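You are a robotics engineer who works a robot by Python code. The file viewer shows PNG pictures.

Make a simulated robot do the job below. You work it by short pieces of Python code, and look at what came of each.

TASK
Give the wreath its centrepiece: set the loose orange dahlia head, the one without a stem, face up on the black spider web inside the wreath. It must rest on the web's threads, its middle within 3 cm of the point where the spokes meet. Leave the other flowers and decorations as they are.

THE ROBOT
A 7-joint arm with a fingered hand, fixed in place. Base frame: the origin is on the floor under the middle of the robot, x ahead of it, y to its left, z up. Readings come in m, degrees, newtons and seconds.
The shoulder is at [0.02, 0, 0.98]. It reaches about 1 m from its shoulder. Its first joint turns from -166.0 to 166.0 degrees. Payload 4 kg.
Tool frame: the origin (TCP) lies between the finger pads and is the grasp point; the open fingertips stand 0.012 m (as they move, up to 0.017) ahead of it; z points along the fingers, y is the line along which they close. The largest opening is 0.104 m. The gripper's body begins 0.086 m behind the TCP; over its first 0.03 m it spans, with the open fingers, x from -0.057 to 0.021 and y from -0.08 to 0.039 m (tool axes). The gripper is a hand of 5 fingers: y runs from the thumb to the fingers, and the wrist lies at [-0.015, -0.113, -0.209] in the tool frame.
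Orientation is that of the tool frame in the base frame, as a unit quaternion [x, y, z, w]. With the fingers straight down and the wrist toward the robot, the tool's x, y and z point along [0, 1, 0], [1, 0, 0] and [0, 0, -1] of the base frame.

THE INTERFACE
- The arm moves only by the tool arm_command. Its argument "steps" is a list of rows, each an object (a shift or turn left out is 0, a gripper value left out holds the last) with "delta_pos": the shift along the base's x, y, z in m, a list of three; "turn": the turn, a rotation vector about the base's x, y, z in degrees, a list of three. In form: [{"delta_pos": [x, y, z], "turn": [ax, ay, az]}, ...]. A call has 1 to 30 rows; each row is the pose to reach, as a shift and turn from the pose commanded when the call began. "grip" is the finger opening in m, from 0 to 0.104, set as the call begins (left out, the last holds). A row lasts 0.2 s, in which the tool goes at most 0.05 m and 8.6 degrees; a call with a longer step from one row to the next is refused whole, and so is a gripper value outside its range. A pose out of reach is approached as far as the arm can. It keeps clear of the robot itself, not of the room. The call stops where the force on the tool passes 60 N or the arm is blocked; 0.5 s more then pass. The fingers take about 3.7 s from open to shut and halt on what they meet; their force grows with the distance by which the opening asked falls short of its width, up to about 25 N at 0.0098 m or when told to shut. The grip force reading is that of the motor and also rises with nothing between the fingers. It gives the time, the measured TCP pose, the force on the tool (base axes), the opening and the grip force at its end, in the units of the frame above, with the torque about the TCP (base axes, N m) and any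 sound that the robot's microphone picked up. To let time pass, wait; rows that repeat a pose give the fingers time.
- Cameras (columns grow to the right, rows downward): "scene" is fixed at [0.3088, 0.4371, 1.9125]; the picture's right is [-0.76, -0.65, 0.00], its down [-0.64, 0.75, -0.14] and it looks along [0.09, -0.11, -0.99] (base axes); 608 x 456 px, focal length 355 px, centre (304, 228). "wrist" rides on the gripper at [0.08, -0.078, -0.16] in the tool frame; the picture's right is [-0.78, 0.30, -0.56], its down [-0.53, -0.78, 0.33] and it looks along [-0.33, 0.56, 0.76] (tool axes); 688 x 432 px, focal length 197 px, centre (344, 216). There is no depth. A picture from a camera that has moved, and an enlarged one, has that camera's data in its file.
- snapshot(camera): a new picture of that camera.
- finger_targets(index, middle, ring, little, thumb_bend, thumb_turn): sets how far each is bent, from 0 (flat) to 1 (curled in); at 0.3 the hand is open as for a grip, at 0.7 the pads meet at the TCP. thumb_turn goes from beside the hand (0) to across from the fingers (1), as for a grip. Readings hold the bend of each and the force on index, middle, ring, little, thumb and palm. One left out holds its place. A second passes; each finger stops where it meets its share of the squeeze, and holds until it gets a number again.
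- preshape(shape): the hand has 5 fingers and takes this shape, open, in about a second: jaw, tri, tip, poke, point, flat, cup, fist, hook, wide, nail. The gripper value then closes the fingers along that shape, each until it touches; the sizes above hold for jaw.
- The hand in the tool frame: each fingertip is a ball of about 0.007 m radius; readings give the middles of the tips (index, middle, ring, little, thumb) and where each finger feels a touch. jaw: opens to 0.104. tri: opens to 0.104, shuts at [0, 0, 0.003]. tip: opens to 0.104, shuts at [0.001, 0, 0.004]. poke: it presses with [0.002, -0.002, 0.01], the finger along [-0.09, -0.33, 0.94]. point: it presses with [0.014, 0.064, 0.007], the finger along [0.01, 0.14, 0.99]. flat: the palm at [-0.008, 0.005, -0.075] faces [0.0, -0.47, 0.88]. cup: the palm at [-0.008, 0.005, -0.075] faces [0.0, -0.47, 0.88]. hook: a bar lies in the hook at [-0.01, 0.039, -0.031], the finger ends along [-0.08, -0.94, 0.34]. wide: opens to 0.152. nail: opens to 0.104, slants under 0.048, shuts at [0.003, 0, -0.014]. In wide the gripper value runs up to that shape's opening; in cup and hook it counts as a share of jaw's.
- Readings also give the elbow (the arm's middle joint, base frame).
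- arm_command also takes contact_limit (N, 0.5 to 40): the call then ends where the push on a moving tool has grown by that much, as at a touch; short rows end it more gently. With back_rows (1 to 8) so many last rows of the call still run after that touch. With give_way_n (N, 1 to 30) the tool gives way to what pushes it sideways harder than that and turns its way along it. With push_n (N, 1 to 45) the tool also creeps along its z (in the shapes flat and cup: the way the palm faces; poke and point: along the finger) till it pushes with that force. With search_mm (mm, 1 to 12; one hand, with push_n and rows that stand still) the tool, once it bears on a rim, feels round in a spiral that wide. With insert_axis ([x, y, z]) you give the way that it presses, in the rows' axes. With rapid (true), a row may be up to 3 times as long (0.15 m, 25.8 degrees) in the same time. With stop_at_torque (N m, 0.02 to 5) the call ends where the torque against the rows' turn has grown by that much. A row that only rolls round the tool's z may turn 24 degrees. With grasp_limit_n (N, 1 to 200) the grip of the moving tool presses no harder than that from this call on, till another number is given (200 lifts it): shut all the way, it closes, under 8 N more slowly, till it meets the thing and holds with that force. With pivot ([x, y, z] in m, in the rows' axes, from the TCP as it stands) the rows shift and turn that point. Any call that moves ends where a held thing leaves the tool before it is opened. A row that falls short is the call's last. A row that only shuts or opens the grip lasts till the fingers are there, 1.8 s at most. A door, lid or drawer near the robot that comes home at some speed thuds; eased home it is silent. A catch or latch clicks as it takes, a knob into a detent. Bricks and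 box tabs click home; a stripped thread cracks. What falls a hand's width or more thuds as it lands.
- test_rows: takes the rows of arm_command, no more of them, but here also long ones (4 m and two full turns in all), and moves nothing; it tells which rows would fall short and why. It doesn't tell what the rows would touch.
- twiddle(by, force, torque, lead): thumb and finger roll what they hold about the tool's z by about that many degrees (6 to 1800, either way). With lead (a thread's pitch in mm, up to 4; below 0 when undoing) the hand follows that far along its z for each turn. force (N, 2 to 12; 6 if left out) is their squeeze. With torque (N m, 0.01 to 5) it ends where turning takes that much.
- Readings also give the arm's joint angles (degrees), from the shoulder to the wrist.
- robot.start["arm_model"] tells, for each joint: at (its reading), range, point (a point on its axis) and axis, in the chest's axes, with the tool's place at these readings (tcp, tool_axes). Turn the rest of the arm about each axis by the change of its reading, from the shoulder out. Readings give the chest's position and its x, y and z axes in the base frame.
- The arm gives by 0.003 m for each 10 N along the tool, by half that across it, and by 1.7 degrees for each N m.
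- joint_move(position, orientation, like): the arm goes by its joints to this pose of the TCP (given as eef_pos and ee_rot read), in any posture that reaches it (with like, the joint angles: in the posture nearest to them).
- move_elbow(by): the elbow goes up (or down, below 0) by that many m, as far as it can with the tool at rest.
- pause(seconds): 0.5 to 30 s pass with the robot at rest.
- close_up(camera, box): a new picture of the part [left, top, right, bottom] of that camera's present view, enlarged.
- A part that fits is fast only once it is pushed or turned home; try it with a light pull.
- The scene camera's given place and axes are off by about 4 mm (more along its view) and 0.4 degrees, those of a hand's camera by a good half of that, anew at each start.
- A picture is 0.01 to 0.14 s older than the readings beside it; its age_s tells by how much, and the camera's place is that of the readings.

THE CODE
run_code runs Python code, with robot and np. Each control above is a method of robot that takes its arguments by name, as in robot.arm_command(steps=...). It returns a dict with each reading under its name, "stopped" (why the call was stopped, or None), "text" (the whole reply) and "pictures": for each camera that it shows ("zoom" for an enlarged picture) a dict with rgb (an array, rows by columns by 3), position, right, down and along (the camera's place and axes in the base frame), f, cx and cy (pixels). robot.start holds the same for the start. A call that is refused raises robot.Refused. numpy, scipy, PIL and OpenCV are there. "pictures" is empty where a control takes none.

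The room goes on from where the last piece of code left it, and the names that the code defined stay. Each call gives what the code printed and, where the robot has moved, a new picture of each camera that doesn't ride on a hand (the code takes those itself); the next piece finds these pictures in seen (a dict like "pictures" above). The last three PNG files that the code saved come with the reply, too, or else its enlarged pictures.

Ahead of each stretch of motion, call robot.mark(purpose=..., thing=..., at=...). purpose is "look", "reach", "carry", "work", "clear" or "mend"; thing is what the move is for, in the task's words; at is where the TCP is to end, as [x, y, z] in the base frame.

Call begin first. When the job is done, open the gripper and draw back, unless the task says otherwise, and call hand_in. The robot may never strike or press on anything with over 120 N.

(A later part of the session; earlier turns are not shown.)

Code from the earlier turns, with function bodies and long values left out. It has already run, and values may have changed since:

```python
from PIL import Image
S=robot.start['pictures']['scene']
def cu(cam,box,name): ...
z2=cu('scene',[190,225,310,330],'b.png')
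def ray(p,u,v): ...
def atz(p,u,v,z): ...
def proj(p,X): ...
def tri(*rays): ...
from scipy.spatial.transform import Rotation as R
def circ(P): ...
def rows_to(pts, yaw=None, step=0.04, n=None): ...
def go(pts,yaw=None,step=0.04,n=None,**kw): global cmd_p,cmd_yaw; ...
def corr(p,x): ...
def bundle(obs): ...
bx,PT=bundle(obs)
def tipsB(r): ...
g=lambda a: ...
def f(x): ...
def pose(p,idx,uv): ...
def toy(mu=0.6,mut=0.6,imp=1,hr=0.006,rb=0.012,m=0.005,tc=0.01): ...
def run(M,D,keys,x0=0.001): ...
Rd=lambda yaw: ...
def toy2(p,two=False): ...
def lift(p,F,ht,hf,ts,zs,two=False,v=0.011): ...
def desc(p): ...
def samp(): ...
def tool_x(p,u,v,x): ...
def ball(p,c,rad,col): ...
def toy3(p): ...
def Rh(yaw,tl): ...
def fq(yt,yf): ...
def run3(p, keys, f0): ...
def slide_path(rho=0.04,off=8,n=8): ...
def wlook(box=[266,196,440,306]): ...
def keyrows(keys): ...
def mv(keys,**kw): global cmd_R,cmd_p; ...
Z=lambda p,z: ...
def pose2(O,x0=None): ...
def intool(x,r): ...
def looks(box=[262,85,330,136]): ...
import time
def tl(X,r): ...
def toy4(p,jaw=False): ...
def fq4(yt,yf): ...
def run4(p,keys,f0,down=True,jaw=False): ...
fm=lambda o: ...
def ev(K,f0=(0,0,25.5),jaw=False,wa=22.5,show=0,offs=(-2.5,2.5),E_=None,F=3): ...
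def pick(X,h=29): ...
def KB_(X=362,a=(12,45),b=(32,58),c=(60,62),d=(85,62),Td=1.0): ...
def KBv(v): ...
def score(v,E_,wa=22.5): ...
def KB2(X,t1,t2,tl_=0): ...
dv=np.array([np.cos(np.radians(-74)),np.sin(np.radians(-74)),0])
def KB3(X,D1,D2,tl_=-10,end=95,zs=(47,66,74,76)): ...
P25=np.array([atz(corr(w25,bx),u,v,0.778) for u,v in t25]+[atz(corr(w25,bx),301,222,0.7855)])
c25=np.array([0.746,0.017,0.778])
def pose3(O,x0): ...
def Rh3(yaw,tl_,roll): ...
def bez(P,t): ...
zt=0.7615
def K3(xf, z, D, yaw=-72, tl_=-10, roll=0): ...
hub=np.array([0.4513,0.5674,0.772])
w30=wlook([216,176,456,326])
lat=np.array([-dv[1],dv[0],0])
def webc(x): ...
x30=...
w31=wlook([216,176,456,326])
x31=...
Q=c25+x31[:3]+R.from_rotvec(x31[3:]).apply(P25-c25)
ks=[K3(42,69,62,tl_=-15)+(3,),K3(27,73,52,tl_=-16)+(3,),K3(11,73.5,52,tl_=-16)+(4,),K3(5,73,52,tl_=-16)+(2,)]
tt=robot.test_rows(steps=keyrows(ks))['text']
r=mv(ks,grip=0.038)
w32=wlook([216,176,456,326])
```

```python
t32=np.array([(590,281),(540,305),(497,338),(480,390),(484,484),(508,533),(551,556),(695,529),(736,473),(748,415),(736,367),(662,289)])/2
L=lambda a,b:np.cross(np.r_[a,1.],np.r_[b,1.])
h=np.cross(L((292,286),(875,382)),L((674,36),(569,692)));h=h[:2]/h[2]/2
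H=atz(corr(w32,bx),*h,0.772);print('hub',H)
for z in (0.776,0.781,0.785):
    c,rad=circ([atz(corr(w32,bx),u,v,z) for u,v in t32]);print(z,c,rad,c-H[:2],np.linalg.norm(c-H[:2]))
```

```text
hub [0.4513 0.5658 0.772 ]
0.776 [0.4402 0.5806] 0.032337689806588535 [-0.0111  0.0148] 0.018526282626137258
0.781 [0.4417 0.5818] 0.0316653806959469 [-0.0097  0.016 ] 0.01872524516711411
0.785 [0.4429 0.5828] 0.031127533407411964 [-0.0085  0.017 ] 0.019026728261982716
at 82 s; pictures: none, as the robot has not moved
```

```python
robot.mark(purpose='clear',thing='loose orange dahlia head',at=[0.38,0.33,1.04])
k1=[((0.449,0.565,0.89),Rh3(-66,-14,0),2),((0.445,0.53,0.97),Rh3(-54,-9,0),3)]
k2=[((0.42,0.45,1.02),Rh3(-38,-4,0),3),((0.38,0.33,1.04),Rh3(-15,0,0),4)]
tt=robot.test_rows(steps=keyrows(k1+k2))['text'];print(tt)
assert tt.startswith('every')
r=mv(k1)
if not r['stopped']: r=mv(k2,grip=0.104)
z20=cu('scene',[190,225,310,330],'a.png')
S2=robot.snapshot(camera='scene')['pictures']['scene']
Image.fromarray(np.hstack([S['rgb'][:,60:380],S2['rgb'][:,60:380]])).resize((1280,912),Image.LANCZOS).save('b.png')
```

```text
every row is in reach
fingertips at the last pose, as now bent (base frame): [[0.407, 0.332, 1.036], [0.402, 0.315, 1.036], [0.366, 0.308, 1.096], [0.363, 0.297, 1.102], [0.354, 0.337, 1.037]]
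t: 83.4
eef_pos: [0.4448, 0.5292, 0.9692]
ee_rot: [0.948, 0.309, -0.024, -0.075]
force: [0.4, 0.9, 0.8]
ft_torque: [0.0, 0.0, -0.01]
opening: 0.0371
grasp_force: 0.0
shape: tri
bend: [0.55, 0.55, 0.95, 0.96, 0.56, 1.0]
finger forces: [0.1, 0.0, 0.0, 0.1, 0.1, 0.0]
fingertips: [[0.0082, 0.0264, 0.0036], [-0.0091, 0.026, 0.0044], [-0.0252, -0.0076, -0.0556], [-0.0357, -0.0082, -0.0619], [0.0003, -0.0275, 0.0027]]
joint angles: [-47.2, 57.3, 34.7, 36.5, -53.3, 105.1, 117.4]
elbow: [0.2365, 0.2354, 1.1868]
joints allow a turn about the tool's z of: [10.0, -210.0]
chest position: [-0.0007, 0.0009, 0.9801]
chest axes: [[1.0, 0.0, 0.0], [0.0, 1.0, 0.0], [0.0, 0.0, 1.0]]
[[0.4665 0.5134 0.9615]
 [0.4522 0.5037 0.9608]
 [0.4288 0.5517 0.9709]]
t: 85.3
eef_pos: [0.3799, 0.3294, 1.0417]
ee_rot: [0.792, 0.611, 0.0, -0.001]
force: [0.6, 0.2, 0.3]
ft_torque: [0.03, 0.01, 0.0]
opening: 0.1028
grasp_force: 0.0
shape: tri
bend: [0.32, 0.3, 0.95, 0.96, 0.3, 0.97]
finger forces: [0.0, 0.0, 0.0, 0.0, 0.0, 0.0]
fingertips: [[0.0091, 0.0562, 0.0037], [-0.0081, 0.0595, 0.0044], [-0.0252, -0.0076, -0.0556], [-0.0357, -0.0082, -0.0619], [-0.0001, -0.0589, 0.0014]]
joint angles: [-13.4, 12.2, 47.4, 97.3, -47.8, 70.0, 89.5]
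elbow: [0.0975, 0.0178, 1.3504]
joints allow a turn about the tool's z of: [80.0, -200.0]
chest position: [-0.0007, 0.0009, 0.9801]
chest axes: [[1.0, 0.0, 0.0], [0.0, 1.0, 0.0], [0.0, 0.0, 1.0]]
[[0.4366 0.3239 1.0379]
 [0.4354 0.3065 1.0372]
 [0.3229 0.3443 1.0404]]
a.png (456, 608, 3) {'position': array([0.3088, 0.4371, 1.9125]), 'right': array([-0.7606, -0.6492,  0.    ]), 'down': array([-0.6429,  0.7533, -0.139 ]), 'along': array([ 0.0902, -0.1057, -0.9903]), 'f': 1543.6, 'cx': 538.5, 'cy': 13.0, 'age_s': 0.09}
at 85 s; pictures: scene, a.png, b.png
```

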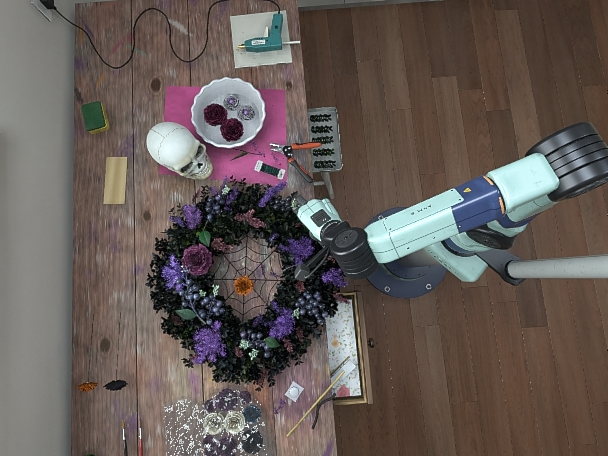

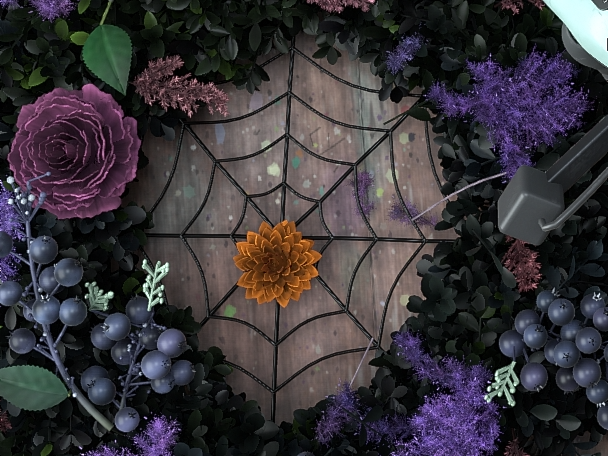

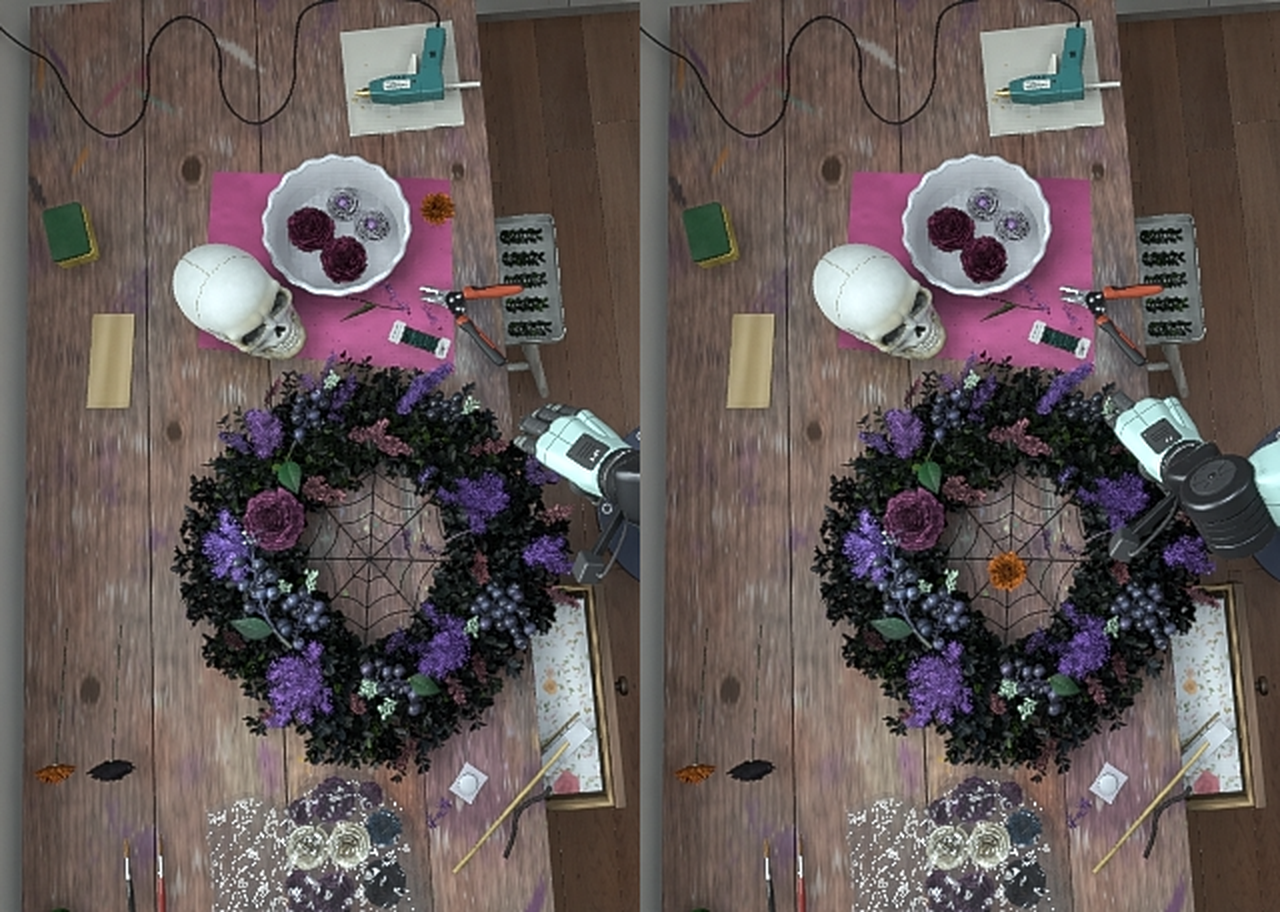

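```python
X,err=tri(ray(corr(z20,bx),277,263),ray(corr(w32,bx),*proj(corr(w32,bx),(0.4417,0.5818,0.781))))
Hs=atz(corr(z2,bx),281,238,0.772);Fs=atz(corr(z20,bx),277,263,0.781)
print(X,err,'scene distance',np.linalg.norm((Fs-Hs)[:2]))
Wf=robot.snapshot(camera='wrist')['pictures']['wrist'];u,v=proj(Wf,X);print(u,v)
if 60<u<620 and 40<v<390: wlook([int(u-57),int(v-36),int(u+57),int(v+36)])
```

```text
[0.4408 0.5821 0.7798] [0.0007786960396244871, 0.0007786960396245295] scene distance 0.01788732084328791
116.51862818602012 207.9366325258285
b.png (432, 688, 3) {'position': array([0.3248, 0.4282, 1.202 ]), 'right': array([ 0.0914, -0.827 ,  0.5547]), 'down': array([-0.8875, -0.3203, -0.3312]), 'along': array([ 0.4516, -0.462 , -0.7632]), 'f': 1181.1, 'cx': 1712.0, 'cy': 270.0, 'age_s': 0.073}
at 85 s; pictures: b.png
```

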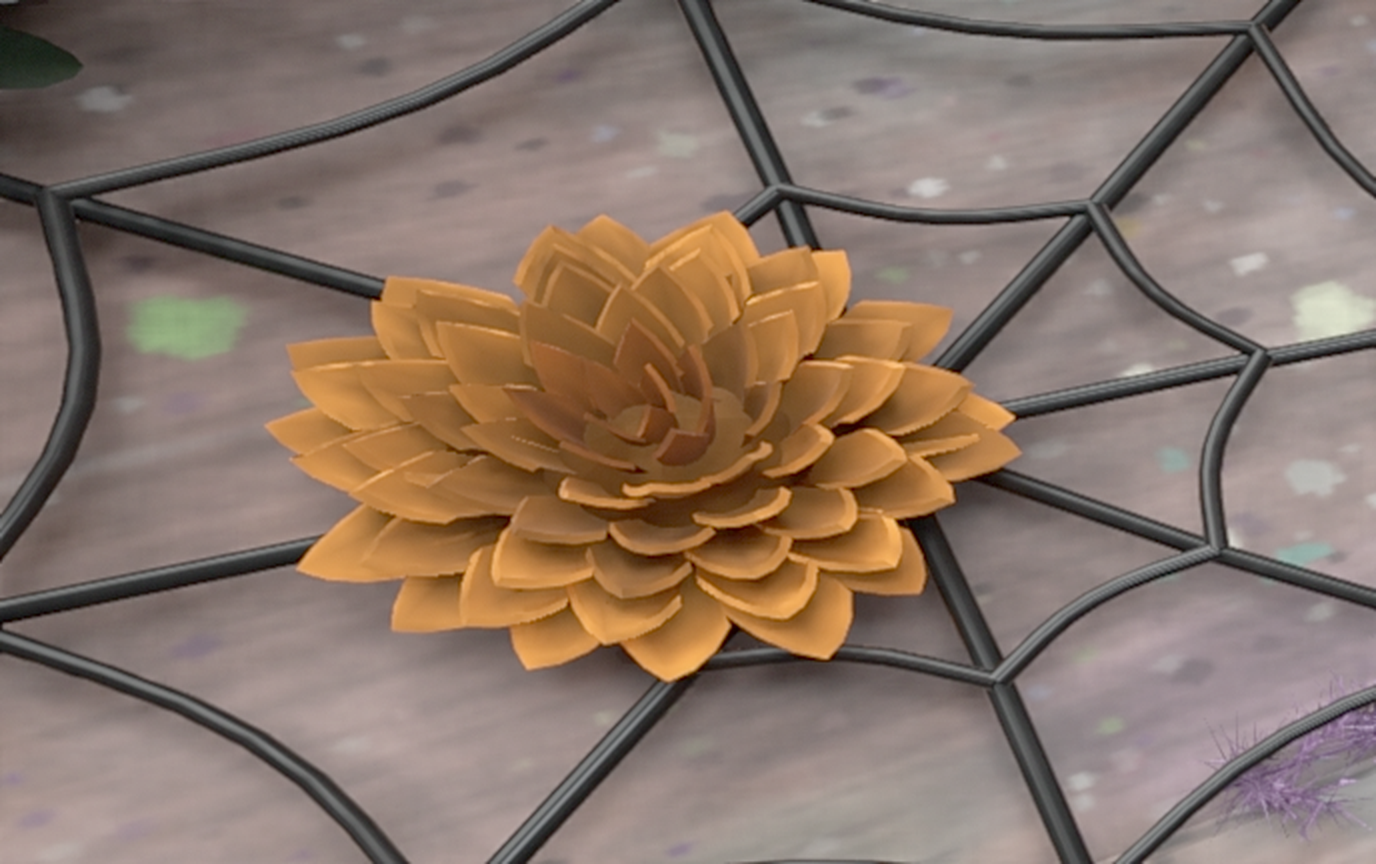

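Request:
hand_in()

```text
Handed in.
```

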